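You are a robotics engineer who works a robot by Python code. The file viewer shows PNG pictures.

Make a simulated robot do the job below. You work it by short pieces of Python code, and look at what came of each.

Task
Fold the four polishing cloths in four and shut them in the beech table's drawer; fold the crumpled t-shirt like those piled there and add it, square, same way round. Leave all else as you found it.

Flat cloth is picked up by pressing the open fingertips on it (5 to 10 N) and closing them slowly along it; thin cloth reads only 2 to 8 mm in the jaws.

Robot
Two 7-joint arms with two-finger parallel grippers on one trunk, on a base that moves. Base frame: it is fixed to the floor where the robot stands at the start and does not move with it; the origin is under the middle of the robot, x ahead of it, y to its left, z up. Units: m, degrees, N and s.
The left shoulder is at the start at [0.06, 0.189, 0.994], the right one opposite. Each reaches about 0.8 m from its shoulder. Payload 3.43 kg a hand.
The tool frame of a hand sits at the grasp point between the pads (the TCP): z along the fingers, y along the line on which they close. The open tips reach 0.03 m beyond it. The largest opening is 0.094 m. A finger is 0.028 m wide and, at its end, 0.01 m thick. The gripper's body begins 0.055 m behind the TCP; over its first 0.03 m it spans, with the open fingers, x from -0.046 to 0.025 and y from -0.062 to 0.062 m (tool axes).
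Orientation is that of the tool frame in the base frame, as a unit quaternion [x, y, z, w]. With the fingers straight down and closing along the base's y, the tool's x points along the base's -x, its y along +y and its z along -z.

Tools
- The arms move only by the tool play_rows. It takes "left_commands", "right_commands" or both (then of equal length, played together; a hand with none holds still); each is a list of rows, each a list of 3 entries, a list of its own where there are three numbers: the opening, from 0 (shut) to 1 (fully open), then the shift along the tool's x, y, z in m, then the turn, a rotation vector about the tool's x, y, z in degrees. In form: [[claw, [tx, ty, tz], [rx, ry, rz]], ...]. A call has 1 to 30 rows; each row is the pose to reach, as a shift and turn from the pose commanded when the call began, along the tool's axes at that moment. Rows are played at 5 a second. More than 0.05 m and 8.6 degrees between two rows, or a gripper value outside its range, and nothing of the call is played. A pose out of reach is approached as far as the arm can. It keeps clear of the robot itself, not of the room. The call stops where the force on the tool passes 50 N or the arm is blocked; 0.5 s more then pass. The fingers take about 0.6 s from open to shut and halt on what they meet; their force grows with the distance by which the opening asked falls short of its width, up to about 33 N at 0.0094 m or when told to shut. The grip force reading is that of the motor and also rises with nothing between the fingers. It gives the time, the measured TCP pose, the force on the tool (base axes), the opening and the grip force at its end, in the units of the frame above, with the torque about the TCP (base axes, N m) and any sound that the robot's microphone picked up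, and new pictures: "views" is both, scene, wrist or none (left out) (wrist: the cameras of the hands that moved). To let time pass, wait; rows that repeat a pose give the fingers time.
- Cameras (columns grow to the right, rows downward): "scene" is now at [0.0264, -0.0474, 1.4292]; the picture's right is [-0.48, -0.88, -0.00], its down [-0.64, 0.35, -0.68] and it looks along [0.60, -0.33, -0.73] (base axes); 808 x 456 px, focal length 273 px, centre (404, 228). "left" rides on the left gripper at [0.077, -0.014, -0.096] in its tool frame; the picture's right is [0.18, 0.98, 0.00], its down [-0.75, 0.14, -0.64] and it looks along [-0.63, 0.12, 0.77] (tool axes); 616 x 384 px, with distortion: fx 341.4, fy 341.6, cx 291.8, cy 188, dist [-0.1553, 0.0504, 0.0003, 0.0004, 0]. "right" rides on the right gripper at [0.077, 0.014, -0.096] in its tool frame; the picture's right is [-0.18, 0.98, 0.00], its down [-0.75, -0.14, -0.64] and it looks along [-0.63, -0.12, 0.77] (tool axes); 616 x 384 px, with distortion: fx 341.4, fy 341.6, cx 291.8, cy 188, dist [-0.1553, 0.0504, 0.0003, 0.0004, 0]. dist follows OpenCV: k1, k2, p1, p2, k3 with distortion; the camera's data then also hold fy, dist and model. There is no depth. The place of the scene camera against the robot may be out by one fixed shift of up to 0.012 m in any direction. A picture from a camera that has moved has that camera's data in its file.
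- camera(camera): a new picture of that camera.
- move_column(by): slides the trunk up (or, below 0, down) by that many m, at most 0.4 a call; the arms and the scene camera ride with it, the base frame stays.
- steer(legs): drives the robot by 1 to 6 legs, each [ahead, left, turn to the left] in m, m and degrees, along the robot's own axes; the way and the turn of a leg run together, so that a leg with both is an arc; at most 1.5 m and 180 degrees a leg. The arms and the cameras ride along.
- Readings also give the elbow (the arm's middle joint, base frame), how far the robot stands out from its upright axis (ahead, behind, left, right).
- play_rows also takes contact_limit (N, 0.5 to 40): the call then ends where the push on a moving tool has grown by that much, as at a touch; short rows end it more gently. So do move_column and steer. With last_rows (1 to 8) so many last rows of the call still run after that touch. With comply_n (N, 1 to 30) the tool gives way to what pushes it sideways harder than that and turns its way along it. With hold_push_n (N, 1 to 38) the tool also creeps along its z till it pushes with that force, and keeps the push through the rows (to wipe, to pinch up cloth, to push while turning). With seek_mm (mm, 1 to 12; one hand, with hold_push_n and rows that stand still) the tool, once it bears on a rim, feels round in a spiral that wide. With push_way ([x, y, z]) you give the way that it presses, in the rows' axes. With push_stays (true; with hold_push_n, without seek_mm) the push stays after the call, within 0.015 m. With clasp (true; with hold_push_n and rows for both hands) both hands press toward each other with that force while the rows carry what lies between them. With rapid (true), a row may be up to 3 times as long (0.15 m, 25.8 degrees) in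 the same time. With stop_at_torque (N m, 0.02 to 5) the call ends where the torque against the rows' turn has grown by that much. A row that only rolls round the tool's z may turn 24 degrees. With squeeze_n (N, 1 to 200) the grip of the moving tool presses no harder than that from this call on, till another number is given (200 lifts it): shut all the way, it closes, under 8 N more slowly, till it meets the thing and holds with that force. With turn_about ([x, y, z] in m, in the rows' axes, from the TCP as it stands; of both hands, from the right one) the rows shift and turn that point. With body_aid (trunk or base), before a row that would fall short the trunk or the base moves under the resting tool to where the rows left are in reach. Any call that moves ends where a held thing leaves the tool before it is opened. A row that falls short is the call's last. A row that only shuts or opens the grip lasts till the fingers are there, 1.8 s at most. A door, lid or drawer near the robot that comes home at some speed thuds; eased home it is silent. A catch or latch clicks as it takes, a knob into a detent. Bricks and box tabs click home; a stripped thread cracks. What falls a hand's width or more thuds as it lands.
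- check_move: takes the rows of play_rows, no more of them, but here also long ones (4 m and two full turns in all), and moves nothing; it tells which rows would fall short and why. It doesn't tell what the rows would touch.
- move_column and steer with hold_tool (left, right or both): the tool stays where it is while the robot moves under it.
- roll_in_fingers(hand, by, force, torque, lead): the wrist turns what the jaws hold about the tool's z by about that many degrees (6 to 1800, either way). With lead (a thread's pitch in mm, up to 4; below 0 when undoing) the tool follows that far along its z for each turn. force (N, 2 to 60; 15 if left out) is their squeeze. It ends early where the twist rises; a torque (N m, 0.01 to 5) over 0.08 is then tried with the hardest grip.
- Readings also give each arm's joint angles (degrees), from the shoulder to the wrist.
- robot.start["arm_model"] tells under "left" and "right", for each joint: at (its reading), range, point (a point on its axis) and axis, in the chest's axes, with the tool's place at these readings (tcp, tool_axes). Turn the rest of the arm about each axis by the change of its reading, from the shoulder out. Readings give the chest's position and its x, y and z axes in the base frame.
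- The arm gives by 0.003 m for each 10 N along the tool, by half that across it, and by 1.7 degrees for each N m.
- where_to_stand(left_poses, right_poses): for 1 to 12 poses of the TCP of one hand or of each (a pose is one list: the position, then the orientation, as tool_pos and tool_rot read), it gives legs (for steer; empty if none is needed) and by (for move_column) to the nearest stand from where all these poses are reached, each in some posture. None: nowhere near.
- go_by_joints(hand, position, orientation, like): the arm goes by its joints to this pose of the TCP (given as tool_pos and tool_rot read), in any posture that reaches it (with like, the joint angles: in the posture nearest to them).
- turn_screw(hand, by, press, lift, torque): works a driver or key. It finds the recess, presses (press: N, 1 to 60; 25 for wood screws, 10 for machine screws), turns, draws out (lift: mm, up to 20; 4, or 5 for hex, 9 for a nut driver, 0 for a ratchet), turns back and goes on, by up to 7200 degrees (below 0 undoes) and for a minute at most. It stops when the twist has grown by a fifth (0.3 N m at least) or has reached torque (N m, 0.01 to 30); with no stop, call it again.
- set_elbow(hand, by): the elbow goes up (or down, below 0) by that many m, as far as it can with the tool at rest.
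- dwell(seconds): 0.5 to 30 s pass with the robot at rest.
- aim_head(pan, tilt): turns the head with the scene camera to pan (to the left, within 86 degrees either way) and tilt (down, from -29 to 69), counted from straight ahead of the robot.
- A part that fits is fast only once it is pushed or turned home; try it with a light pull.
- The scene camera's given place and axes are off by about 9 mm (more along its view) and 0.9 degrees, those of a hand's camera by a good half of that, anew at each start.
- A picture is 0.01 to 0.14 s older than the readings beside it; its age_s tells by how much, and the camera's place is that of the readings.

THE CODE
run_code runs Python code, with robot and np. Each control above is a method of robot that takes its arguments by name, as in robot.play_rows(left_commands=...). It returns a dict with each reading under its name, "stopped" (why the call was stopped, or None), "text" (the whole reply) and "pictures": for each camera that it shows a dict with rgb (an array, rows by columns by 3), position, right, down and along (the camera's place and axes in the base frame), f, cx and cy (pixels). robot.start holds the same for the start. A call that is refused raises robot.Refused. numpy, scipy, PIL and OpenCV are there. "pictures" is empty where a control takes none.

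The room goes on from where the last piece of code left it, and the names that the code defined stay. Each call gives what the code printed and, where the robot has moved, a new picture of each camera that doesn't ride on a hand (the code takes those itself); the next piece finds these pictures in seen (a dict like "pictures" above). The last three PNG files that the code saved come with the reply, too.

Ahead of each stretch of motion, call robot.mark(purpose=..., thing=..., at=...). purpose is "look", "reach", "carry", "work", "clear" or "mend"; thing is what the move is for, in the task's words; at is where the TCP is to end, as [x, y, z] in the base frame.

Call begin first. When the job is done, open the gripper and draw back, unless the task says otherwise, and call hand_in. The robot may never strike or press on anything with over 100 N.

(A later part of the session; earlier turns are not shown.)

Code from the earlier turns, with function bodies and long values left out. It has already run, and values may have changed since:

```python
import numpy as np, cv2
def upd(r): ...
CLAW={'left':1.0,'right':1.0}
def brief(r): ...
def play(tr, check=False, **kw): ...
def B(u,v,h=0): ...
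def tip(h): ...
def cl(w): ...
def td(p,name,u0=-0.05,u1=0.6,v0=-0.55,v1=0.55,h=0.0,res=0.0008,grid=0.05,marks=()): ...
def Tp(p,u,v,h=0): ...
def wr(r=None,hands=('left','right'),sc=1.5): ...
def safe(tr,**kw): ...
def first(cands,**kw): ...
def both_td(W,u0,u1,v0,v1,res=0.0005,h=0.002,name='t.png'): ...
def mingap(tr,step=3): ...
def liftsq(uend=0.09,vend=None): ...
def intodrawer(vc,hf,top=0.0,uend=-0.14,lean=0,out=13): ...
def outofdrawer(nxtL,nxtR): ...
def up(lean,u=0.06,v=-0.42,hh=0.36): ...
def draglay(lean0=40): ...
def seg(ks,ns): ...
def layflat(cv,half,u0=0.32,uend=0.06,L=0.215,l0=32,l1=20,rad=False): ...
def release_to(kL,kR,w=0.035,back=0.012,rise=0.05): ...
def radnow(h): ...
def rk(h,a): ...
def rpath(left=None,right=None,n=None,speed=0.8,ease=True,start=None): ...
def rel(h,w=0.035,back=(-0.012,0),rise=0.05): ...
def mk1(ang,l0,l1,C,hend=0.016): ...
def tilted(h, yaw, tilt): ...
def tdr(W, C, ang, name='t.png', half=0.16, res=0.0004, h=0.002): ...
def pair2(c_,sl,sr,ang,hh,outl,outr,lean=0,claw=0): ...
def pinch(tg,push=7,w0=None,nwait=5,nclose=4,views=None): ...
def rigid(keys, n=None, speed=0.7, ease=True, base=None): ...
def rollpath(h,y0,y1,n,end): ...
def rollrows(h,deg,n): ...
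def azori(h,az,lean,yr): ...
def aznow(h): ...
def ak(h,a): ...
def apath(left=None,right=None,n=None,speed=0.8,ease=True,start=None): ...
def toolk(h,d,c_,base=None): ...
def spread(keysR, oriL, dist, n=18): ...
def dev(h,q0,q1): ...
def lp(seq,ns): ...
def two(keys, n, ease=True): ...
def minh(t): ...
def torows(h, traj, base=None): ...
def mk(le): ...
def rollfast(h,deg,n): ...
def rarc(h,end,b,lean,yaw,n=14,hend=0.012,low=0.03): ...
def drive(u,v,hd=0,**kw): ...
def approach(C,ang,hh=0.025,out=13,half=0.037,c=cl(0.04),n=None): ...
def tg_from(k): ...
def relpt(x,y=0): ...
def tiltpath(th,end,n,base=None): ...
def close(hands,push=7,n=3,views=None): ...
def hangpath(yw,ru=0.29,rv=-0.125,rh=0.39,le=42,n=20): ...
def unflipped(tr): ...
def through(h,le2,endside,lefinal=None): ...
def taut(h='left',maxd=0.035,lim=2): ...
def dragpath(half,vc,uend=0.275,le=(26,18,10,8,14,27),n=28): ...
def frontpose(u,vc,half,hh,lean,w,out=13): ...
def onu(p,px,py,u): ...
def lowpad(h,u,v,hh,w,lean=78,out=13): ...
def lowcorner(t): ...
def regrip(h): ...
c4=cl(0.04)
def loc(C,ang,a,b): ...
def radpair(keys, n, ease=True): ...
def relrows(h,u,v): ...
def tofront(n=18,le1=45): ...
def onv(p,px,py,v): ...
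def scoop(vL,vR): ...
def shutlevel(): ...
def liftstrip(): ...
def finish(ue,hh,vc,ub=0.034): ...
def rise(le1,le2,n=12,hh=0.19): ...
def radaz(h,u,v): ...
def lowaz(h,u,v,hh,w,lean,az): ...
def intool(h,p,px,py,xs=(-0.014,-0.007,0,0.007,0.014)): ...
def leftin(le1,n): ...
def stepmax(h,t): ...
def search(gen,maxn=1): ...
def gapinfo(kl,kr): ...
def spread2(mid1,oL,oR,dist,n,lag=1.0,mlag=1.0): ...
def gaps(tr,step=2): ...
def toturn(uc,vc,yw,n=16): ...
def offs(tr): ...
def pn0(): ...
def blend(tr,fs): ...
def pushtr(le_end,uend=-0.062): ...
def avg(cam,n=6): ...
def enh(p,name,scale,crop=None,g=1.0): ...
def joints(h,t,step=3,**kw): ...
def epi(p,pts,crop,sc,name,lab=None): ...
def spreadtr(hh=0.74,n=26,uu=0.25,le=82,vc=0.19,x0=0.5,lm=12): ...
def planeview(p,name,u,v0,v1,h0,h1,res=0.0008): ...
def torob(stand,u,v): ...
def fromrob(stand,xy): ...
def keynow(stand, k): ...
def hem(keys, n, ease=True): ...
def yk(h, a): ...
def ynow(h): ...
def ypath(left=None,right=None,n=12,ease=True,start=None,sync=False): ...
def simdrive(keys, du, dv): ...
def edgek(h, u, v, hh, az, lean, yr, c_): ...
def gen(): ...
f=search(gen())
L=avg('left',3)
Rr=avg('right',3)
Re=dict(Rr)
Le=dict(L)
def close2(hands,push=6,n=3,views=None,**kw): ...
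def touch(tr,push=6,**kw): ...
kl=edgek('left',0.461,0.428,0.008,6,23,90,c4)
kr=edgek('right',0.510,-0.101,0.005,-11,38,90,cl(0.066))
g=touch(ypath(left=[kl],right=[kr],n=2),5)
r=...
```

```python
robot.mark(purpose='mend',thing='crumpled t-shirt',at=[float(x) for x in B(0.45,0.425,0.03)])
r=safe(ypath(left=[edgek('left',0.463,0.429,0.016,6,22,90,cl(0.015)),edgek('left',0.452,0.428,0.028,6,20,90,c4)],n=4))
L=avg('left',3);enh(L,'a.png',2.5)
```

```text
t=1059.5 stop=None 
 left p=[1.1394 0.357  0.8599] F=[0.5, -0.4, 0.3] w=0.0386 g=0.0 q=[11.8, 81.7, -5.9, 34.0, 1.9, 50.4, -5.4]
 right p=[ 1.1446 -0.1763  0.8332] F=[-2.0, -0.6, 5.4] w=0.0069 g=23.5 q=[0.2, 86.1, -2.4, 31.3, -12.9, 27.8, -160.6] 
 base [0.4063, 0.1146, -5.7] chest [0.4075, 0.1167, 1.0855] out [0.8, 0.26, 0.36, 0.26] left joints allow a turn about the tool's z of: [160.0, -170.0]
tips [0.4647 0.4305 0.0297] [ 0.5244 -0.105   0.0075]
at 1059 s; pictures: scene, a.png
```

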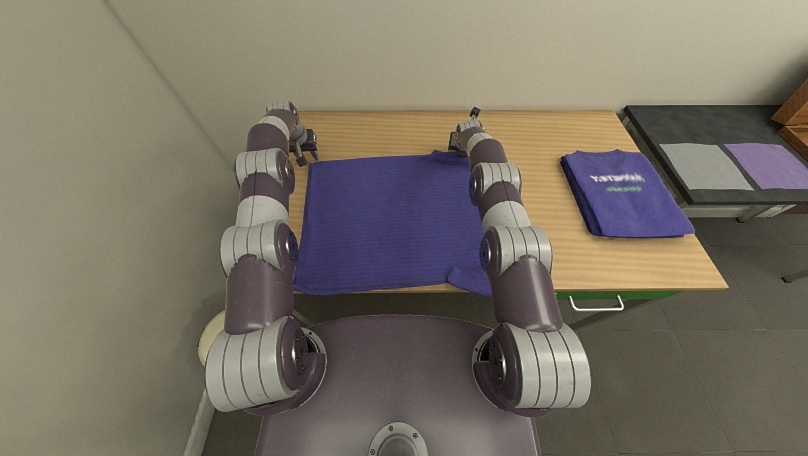

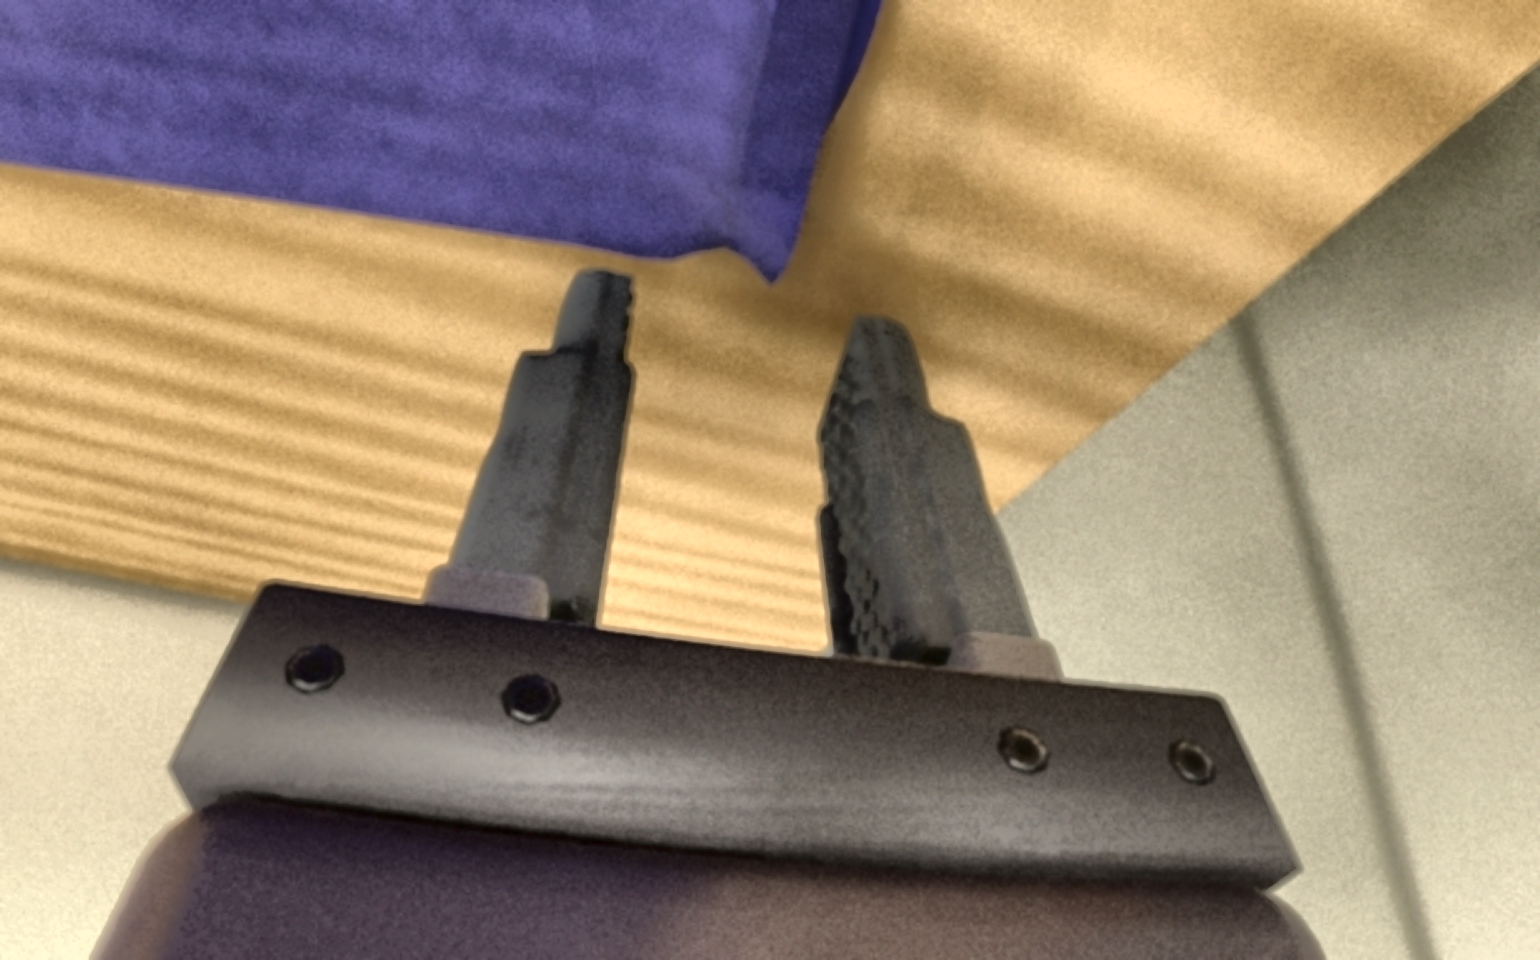

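```python
print(Tp(L,773/2.5,281/2.5,0.008),Tp(L,570/2.5,243/2.5,0.008),Tp(L,810/2.5,190/2.5,0.008))
kl=edgek('left',0.442,0.423,0.009,6,19,90,c4)
r=first([ypath(left=[edgek('left',0.442,0.423,0.009,6,le,90,c4)],n=3) for le in (18,20,22)])
le=ynow('left')[4]
g=touch(ypath(left=[edgek('left',0.442,0.423,0.004,6,le,90,c4)],n=2),5.5)
if g: r=close2(['left'],5.5,3)
W=wr(hands=('left',),sc=2)
```

```text
[0.4709 0.4419 0.008 ] [0.474 0.402 0.008] [0.4468 0.4405 0.008 ]
variant 0
t=1060.3 stop=None 
 left p=[1.1303 0.3519 0.8446] F=[0.1, -0.5, 0.4] w=0.0386 g=0.0 q=[11.3, 80.8, -4.3, 36.5, 1.7, 48.9, -5.4]
 right p=[ 1.1446 -0.1763  0.8332] F=[-2.0, -0.4, 5.4] w=0.0069 g=23.3 q=[0.2, 86.1, -2.4, 31.3, -12.9, 27.8, -160.6] 
 base [0.4063, 0.1146, -5.7] chest [0.4075, 0.1166, 1.0855] out [0.8, 0.26, 0.36, 0.26] left joints allow a turn about the tool's z of: [160.0, -170.0]
tips [0.4553 0.4245 0.0141] [ 0.5244 -0.105   0.0075]
pressed {'left': (array([0.4561, 0.4245, 0.0072]), [-0.9, -0.5, 6.1])}
t=1072.0 stop=None 
 left p=[1.1315 0.3513 0.8376] F=[0.4, -1.0, 5.5] w=0.0040 g=12.2 q=[11.3, 83.1, -5.1, 34.0, 1.7, 49.9, -4.6]
 right p=[ 1.1445 -0.1763  0.8332] F=[-0.6, 0.2, 5.0] w=0.0069 g=23.4 q=[0.2, 86.3, -2.5, 31.1, -12.8, 27.8, -160.7] 
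 base [0.4063, 0.1146, -5.7] chest [0.407, 0.1164, 1.0856] out [0.8, 0.26, 0.36, 0.26] left joints allow a turn about the tool's z of: [160.0, -170.0]
at 1072 s; pictures: scene, w.png
```

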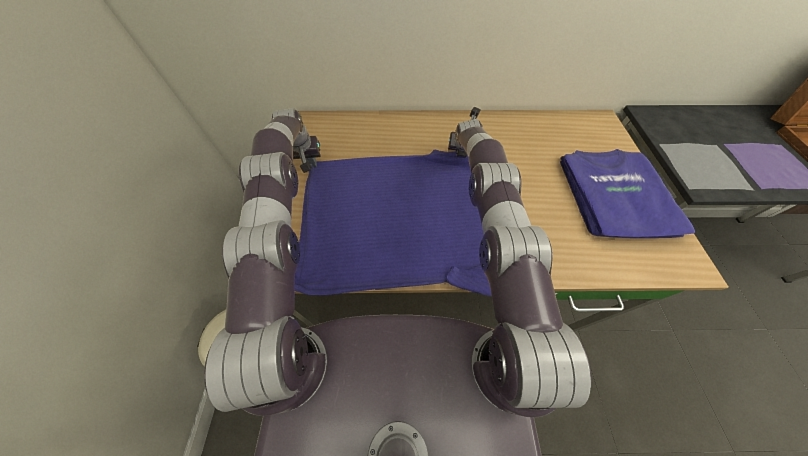

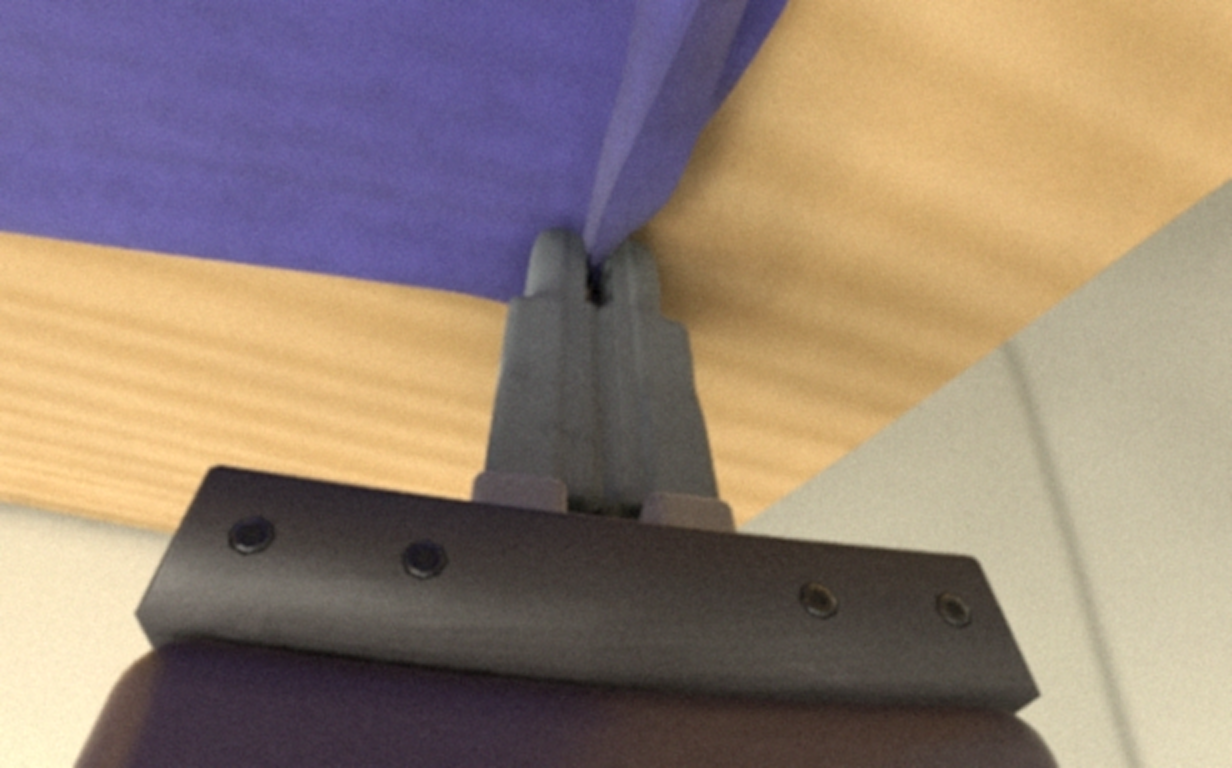

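```python
def gen():
    for ll,lr in((15,32),(12,28),(20,36)):
        yield (ll,lr),ypath(left=[[0.435,0.423,0.05,8,18,80,0],[0.38,0.42,0.08,8,ll,50,0]],right=[[0.51,-0.106,0.09,-8,37,75,0],[0.43,-0.112,0.185,-5,lr,60,0]],n=12,sync=True)
f=search(gen());print(joints('left',f[0][1]['left'],4)[-1],joints('right',f[0][1]['right'],4)[-1])
robot.mark(purpose='work',thing='crumpled t-shirt',at=[float(x) for x in B(0.17,-0.12,0.05)])
r=safe(f[0][1]);W=wr();S=avg('scene',2);enh(S,'s.png',5,(270,80,540,310))
```

```text
found [(15, 32)]
(11, [12, 52, 6, 67, 1, 40, -51], np.float64(0.0), np.float64(0.0)) (11, [3, 44, 4, 70, -1, 30, -154], np.float64(0.0), np.float64(0.0))
t=1075.7 stop=None 
 left p=[1.0576 0.3547 0.9068] F=[-0.3, -1.8, 0.4] w=0.0036 g=11.7 q=[12.2, 52.2, 6.6, 66.8, 1.6, 39.3, -52.5]
 right p=[ 1.0528 -0.176   1.0103] F=[-0.3, 2.1, -0.3] w=0.0069 g=22.6 q=[2.9, 41.8, 7.4, 68.7, -1.1, 29.9, -153.5] 
 base [0.4063, 0.1146, -5.7] chest [0.4081, 0.1163, 1.0855] out [0.71, 0.26, 0.36, 0.29] left joints allow a turn about the tool's z of: [120.0, -220.0] right joints allow a turn about the tool's z of: [320.0, -20.0]
tips [0.3811 0.4209 0.0758] [ 0.4307 -0.1106  0.1829]
at 1076 s; pictures: scene, w.png, s.png
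```

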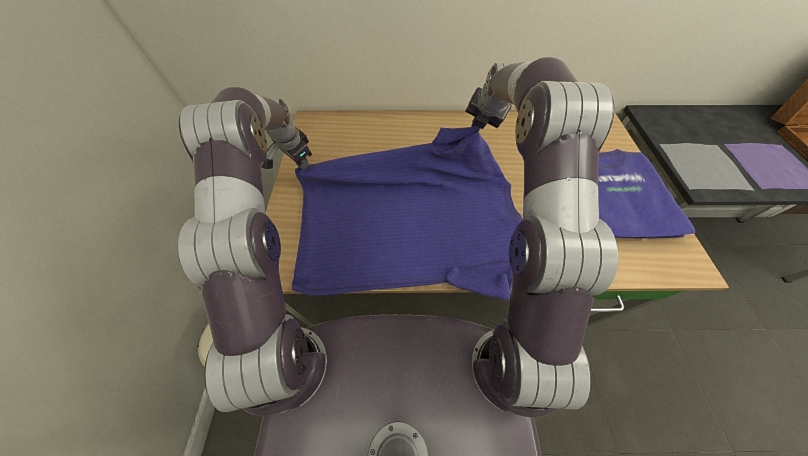

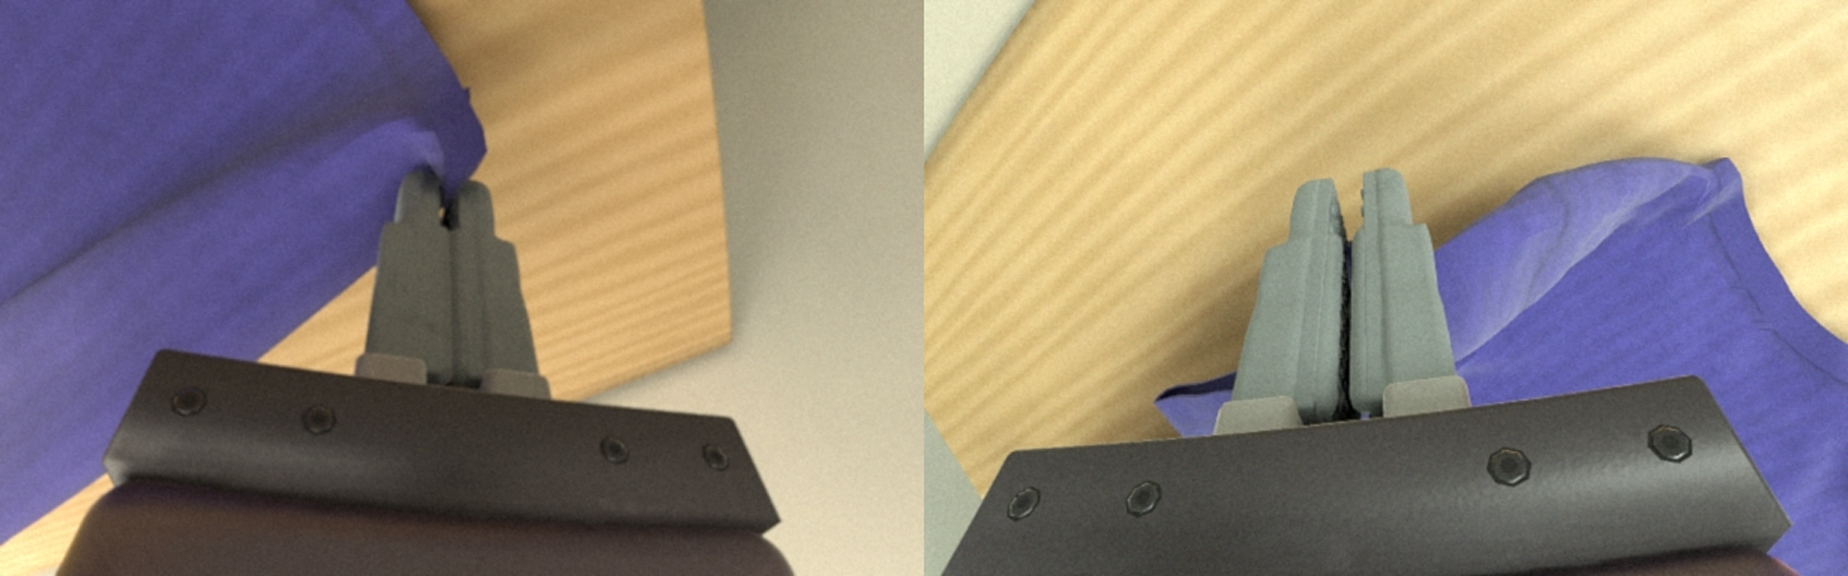

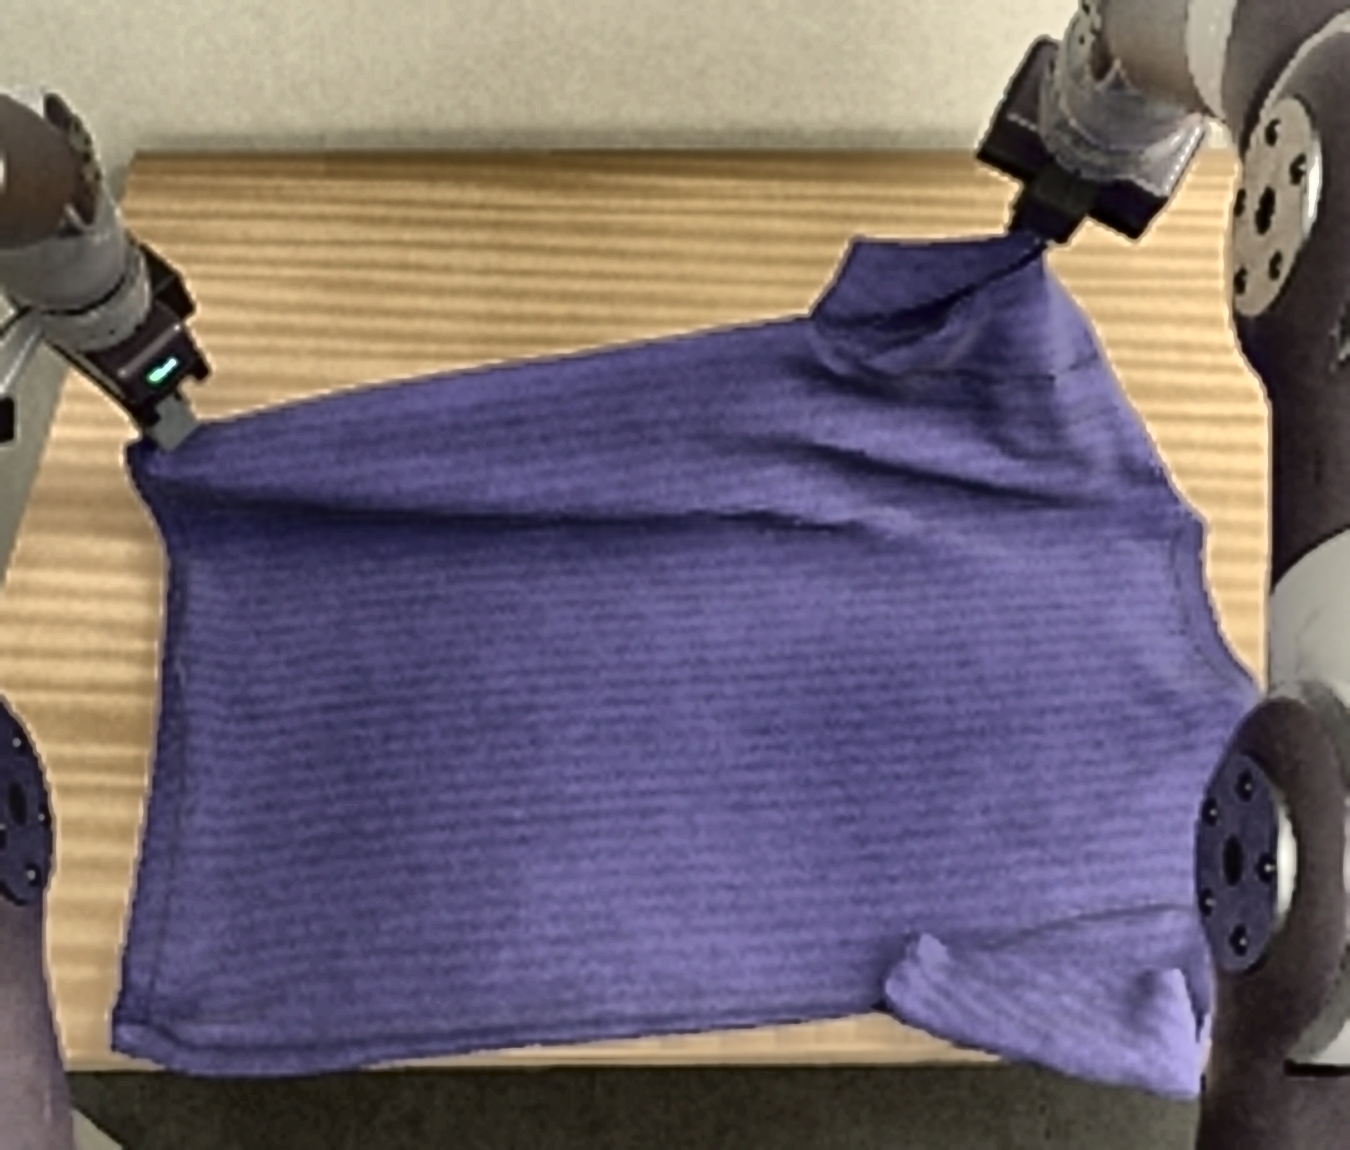

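```python
def gen():
    for ll,lr in((2,2),(5,6),(8,10)):
        yield (ll,lr),ypath(left=[[0.33,0.416,0.062,10,8,25,0],[0.29,0.412,0.028,10,ll,4,0]],right=[[0.33,-0.122,0.125,-5,15,35,0],[0.245,-0.13,0.04,-7,lr,4,0]],n=14,sync=True)
f=search(gen());print(joints('left',f[0][1]['left'],4)[-1],joints('right',f[0][1]['right'],4)[-1])
r=safe(f[0][1]);W=wr();S=avg('scene',3)
def E(p): q=dict(p);q['rgb']=enh(p,None,1);return q
td(E(S),'t.png',-0.1,0.55,-0.35,0.55,0.008,0.0006)
```

```text
found [(2, 2)]
(13, [13, 48, 12, 77, 0, 41, -98], np.float64(0.0), np.float64(0.0)) (13, [7, 38, 17, 87, 0, 35, -103], np.float64(0.0), np.float64(0.0))
t=1079.0 stop=None 
 left p=[0.9722 0.354  0.86  ] F=[0.6, -2.0, 0.4] w=0.0036 g=11.1 q=[12.7, 47.6, 12.3, 77.4, 0.0, 40.3, -97.6]
 right p=[ 0.8807 -0.1818  0.8723] F=[-0.2, 1.5, 0.3] w=0.0066 g=21.8 q=[7.3, 37.7, 17.9, 86.9, -0.2, 35.6, -102.3] 
 base [0.4063, 0.1146, -5.7] chest [0.4076, 0.1162, 1.0855] out [0.59, 0.26, 0.4, 0.35] left joints allow a turn about the tool's z of: [70.0, -270.0] right joints allow a turn about the tool's z of: [270.0, -70.0]
tips [0.2894 0.4121 0.028 ] [ 0.2447 -0.1301  0.0403]
at 1080 s; pictures: scene, w.png, t.png
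```

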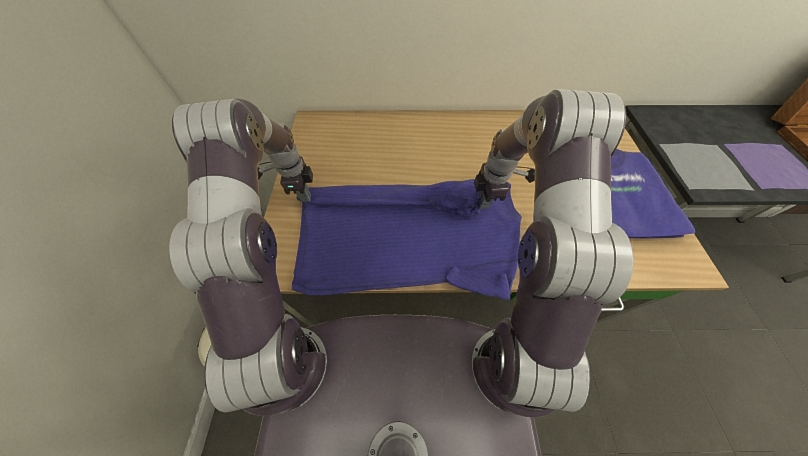

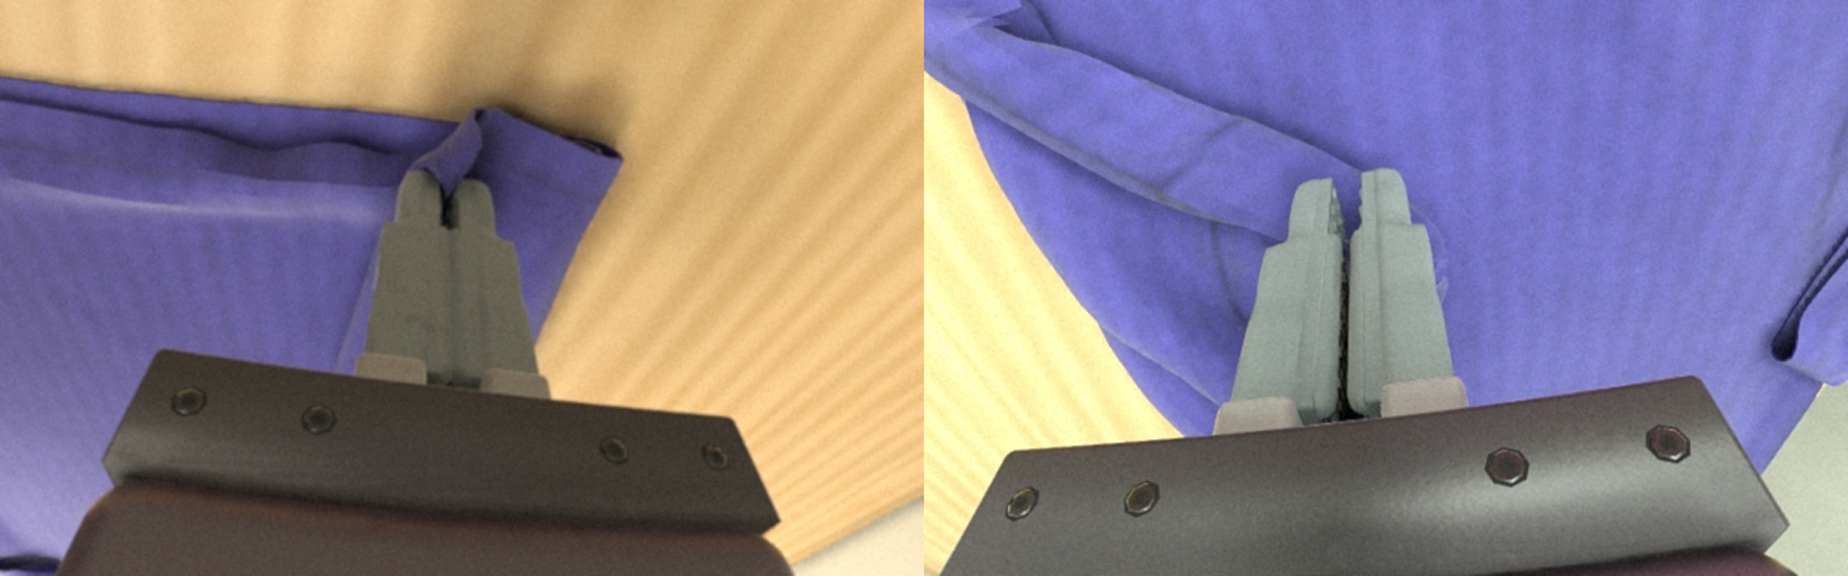

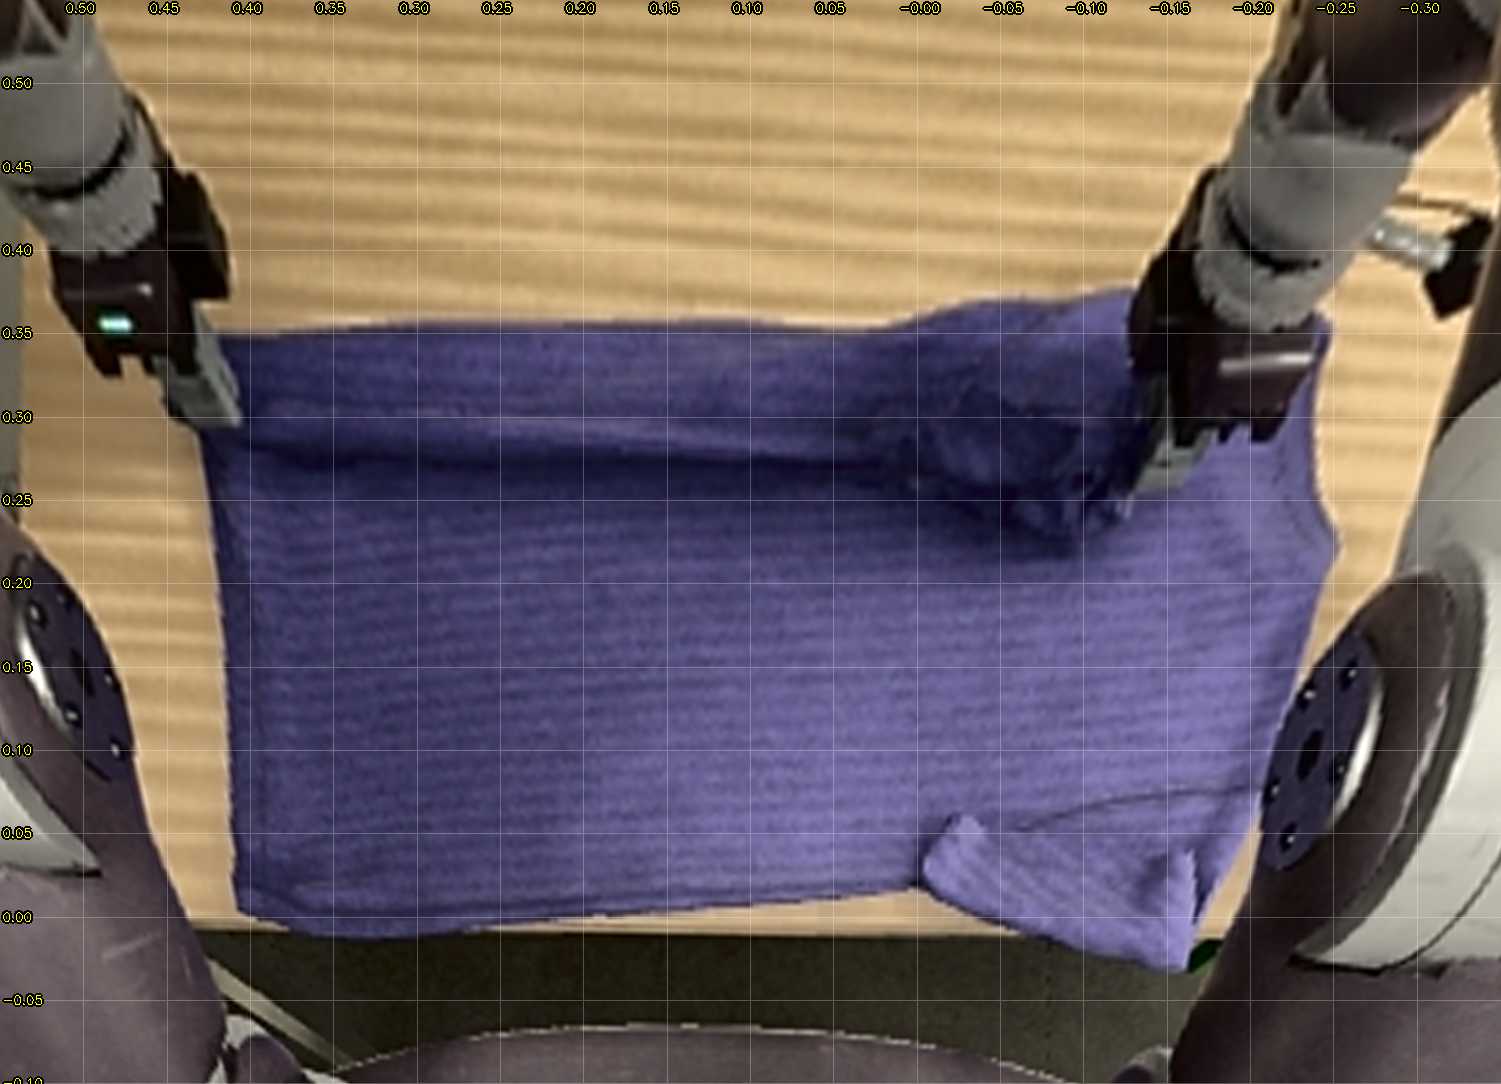

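```python
L=avg('left',3);Rr=avg('right',3)
td(E(Rr),'a.png',0.1,0.45,-0.28,0.1,0.015,0.0004,marks=[tip('right')]);td(E(L),'b.png',0.18,0.45,0.2,0.5,0.01,0.0004,marks=[tip('left')])
S=avg('scene',6);enh(S,'s.png',10,(410,165,530,235))
```

```text
at 1080 s; pictures: a.png, b.png, s.png
```

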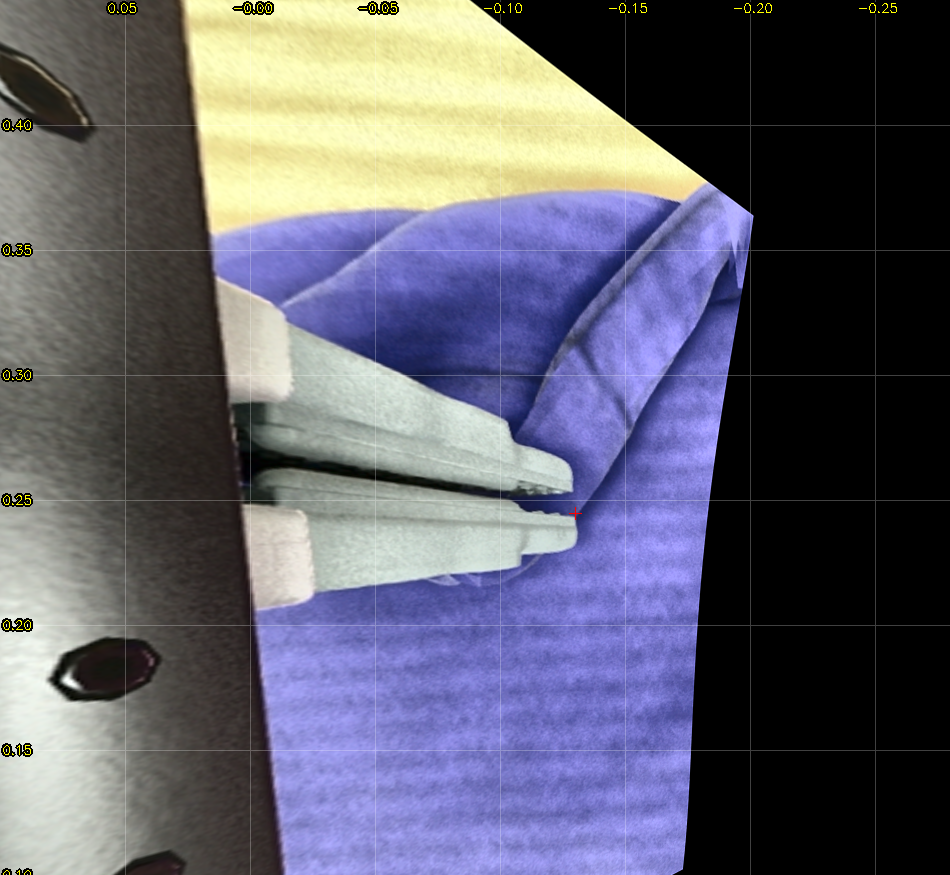

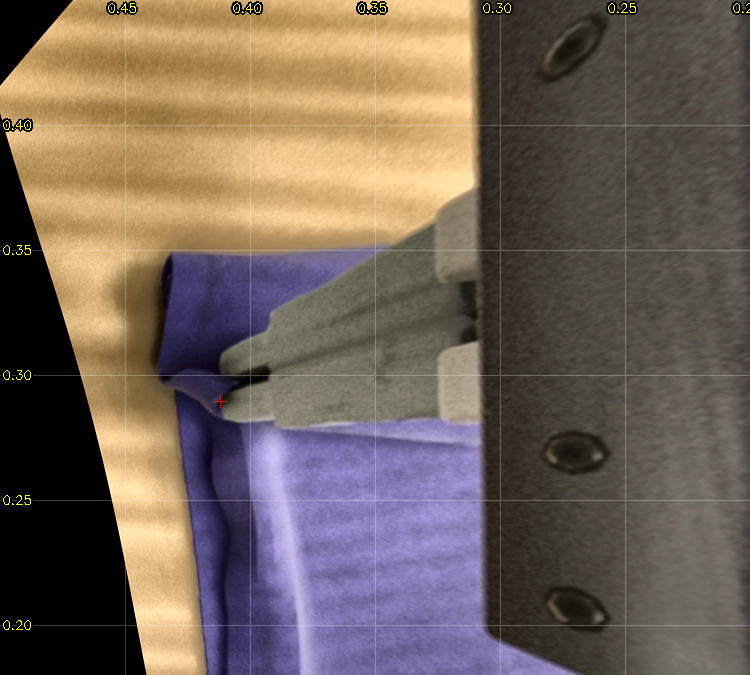

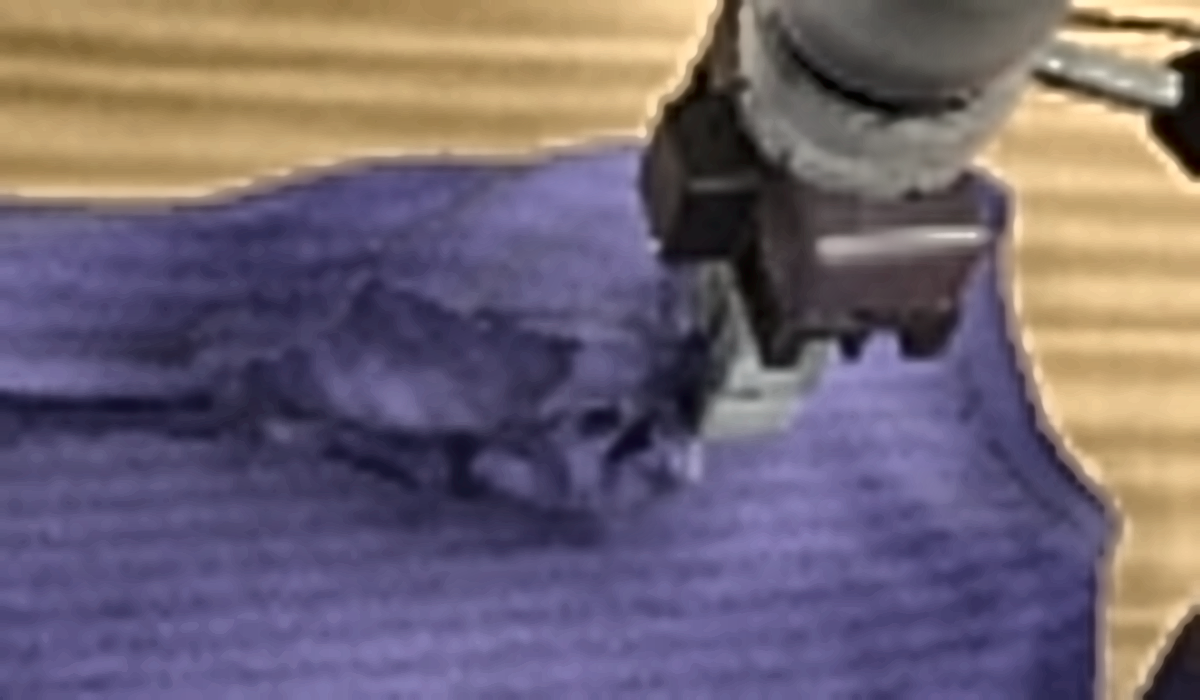

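```python
robot.mark(purpose='mend',thing='crumpled t-shirt',at=[float(x) for x in B(0.315,-0.128,0.06)])
def gen():
    for ll,lr in((16,22),(20,26)):
        yield (ll,lr),ypath(left=[[0.35,0.415,0.062,10,10,10,0],[0.41,0.419,0.055,10,ll,15,0],[0.365,0.416,0.045,10,10,8,0],[0.327,0.413,0.024,10,4,4,0]],
             right=[[0.36,-0.122,0.115,-6,12,8,0],[0.46,-0.116,0.10,-5,lr,12,0],[0.39,-0.122,0.075,-6,12,8,0],[0.315,-0.127,0.036,-7,3,4,0]],n=20,sync=True)
f=search(gen())
r=safe(f[0][1]);W=wr();S=avg('scene',3)
td(E(S),'t.png',-0.1,0.55,-0.35,0.55,0.008,0.0006)
```

```text
found [(16, 22)]
t=1085.0 stop=None 
 left p=[1.0088 0.3513 0.8559] F=[0.2, -1.3, 0.0] w=0.0036 g=11.4 q=[12.0, 54.1, 9.9, 68.1, -0.1, 44.0, -96.4]
 right p=[ 0.9504 -0.185   0.8686] F=[-0.2, 1.1, 0.3] w=0.0063 g=21.6 q=[6.0, 50.0, 12.6, 69.3, 0.4, 44.8, -101.5] 
 base [0.4063, 0.1146, -5.7] chest [0.4079, 0.1161, 1.0855] out [0.62, 0.26, 0.4, 0.34] left joints allow a turn about the tool's z of: [70.0, -270.0] right joints allow a turn about the tool's z of: [270.0, -70.0]
tips [0.327  0.4127 0.024 ] [ 0.3152 -0.1272  0.0366]
at 1085 s; pictures: scene, w.png, t.png
```

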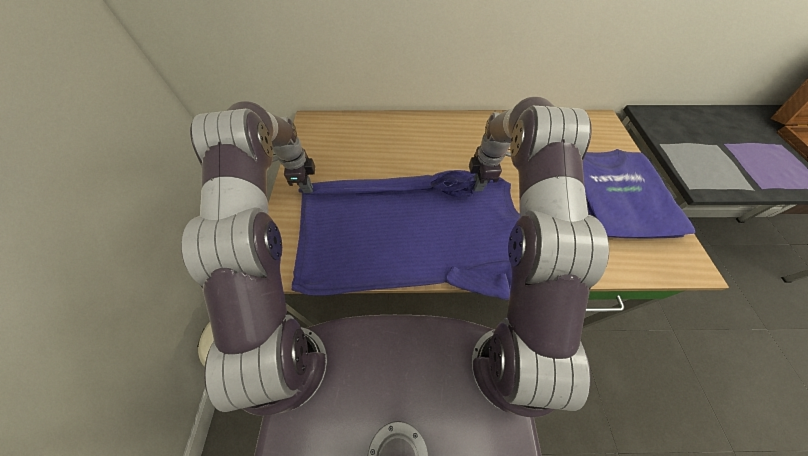

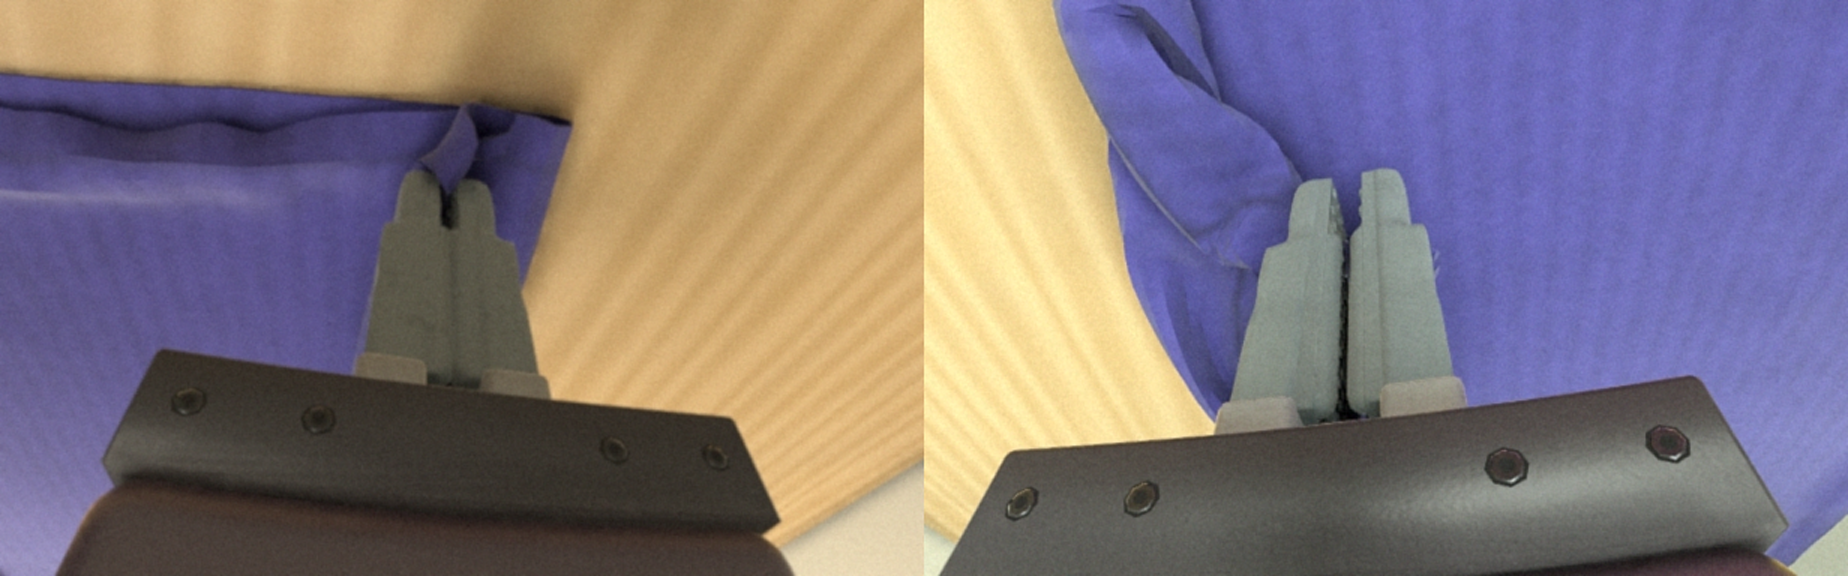

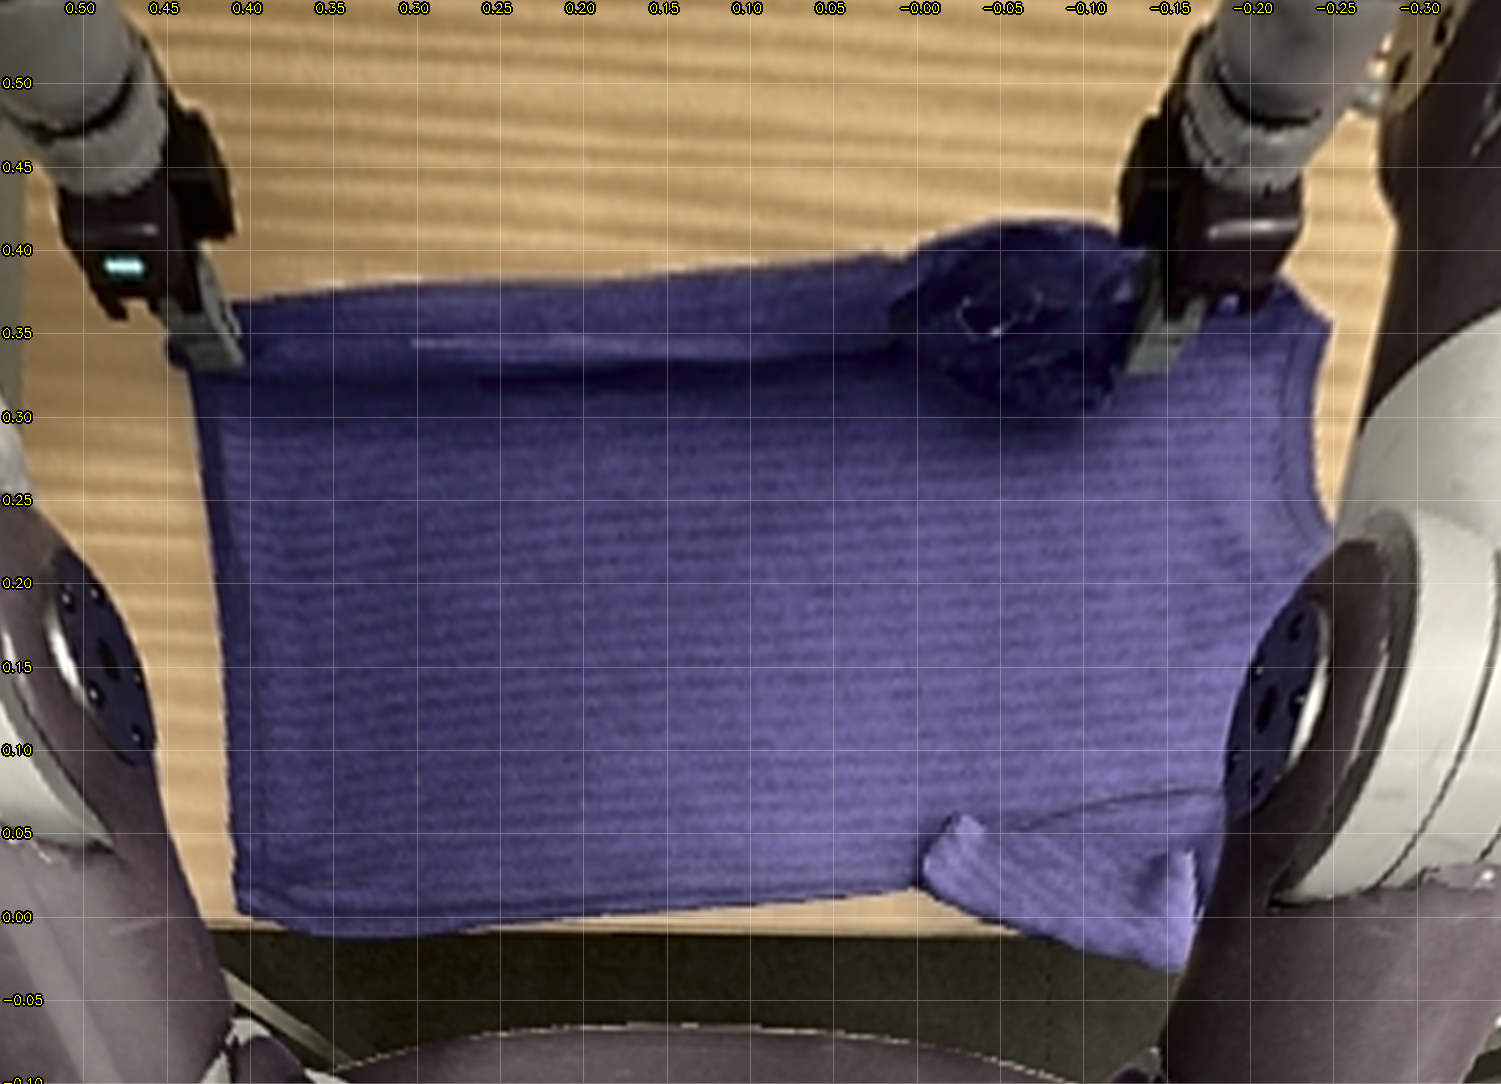

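```python
robot.mark(purpose='work',thing='crumpled t-shirt',at=[float(x) for x in B(0.295,-0.13,0.05)])
c5=cl(0.05)
tr=ypath(left=[[0.306,0.413,0.018,10,3,4,0]]*5,
  right=[[0.297,-0.128,0.026,-7,2,4,0],[0.295,-0.128,0.026,-7,2,4,cl(0.03)],[0.287,-0.135,0.028,-7,2,4,c5],[0.28,-0.17,0.06,-10,4,2,c5],[0.28,-0.16,0.15,-10,8,0,c4]],n=14,sync=True,ease=False)
r=safe(tr);Rr=avg('right',4);enh(Rr,'a.png',2.6);S=avg('scene',4);enh(S,'s.png',10,(400,155,530,235))
```

```text
t=1088.4 stop=None 
 left p=[0.9884 0.3536 0.8505] F=[0.5, -1.1, 0.3] w=0.0036 g=11.2 q=[12.4, 50.6, 12.4, 73.1, -0.2, 40.5, -97.3]
 right p=[ 0.9101 -0.214   0.9813] F=[-0.2, 0.6, 0.1] w=0.0383 g=0.0 q=[10.4, 30.2, 13.0, 82.3, 0.4, 46.4, -101.5] 
 base [0.4063, 0.1146, -5.7] chest [0.4075, 0.1161, 1.0852] out [0.6, 0.26, 0.4, 0.37] left joints allow a turn about the tool's z of: [70.0, -270.0] right joints allow a turn about the tool's z of: [270.0, -70.0]
tips [0.3061 0.4133 0.0185] [ 0.2801 -0.1601  0.1496]
at 1088 s; pictures: scene, a.png, s.png
```

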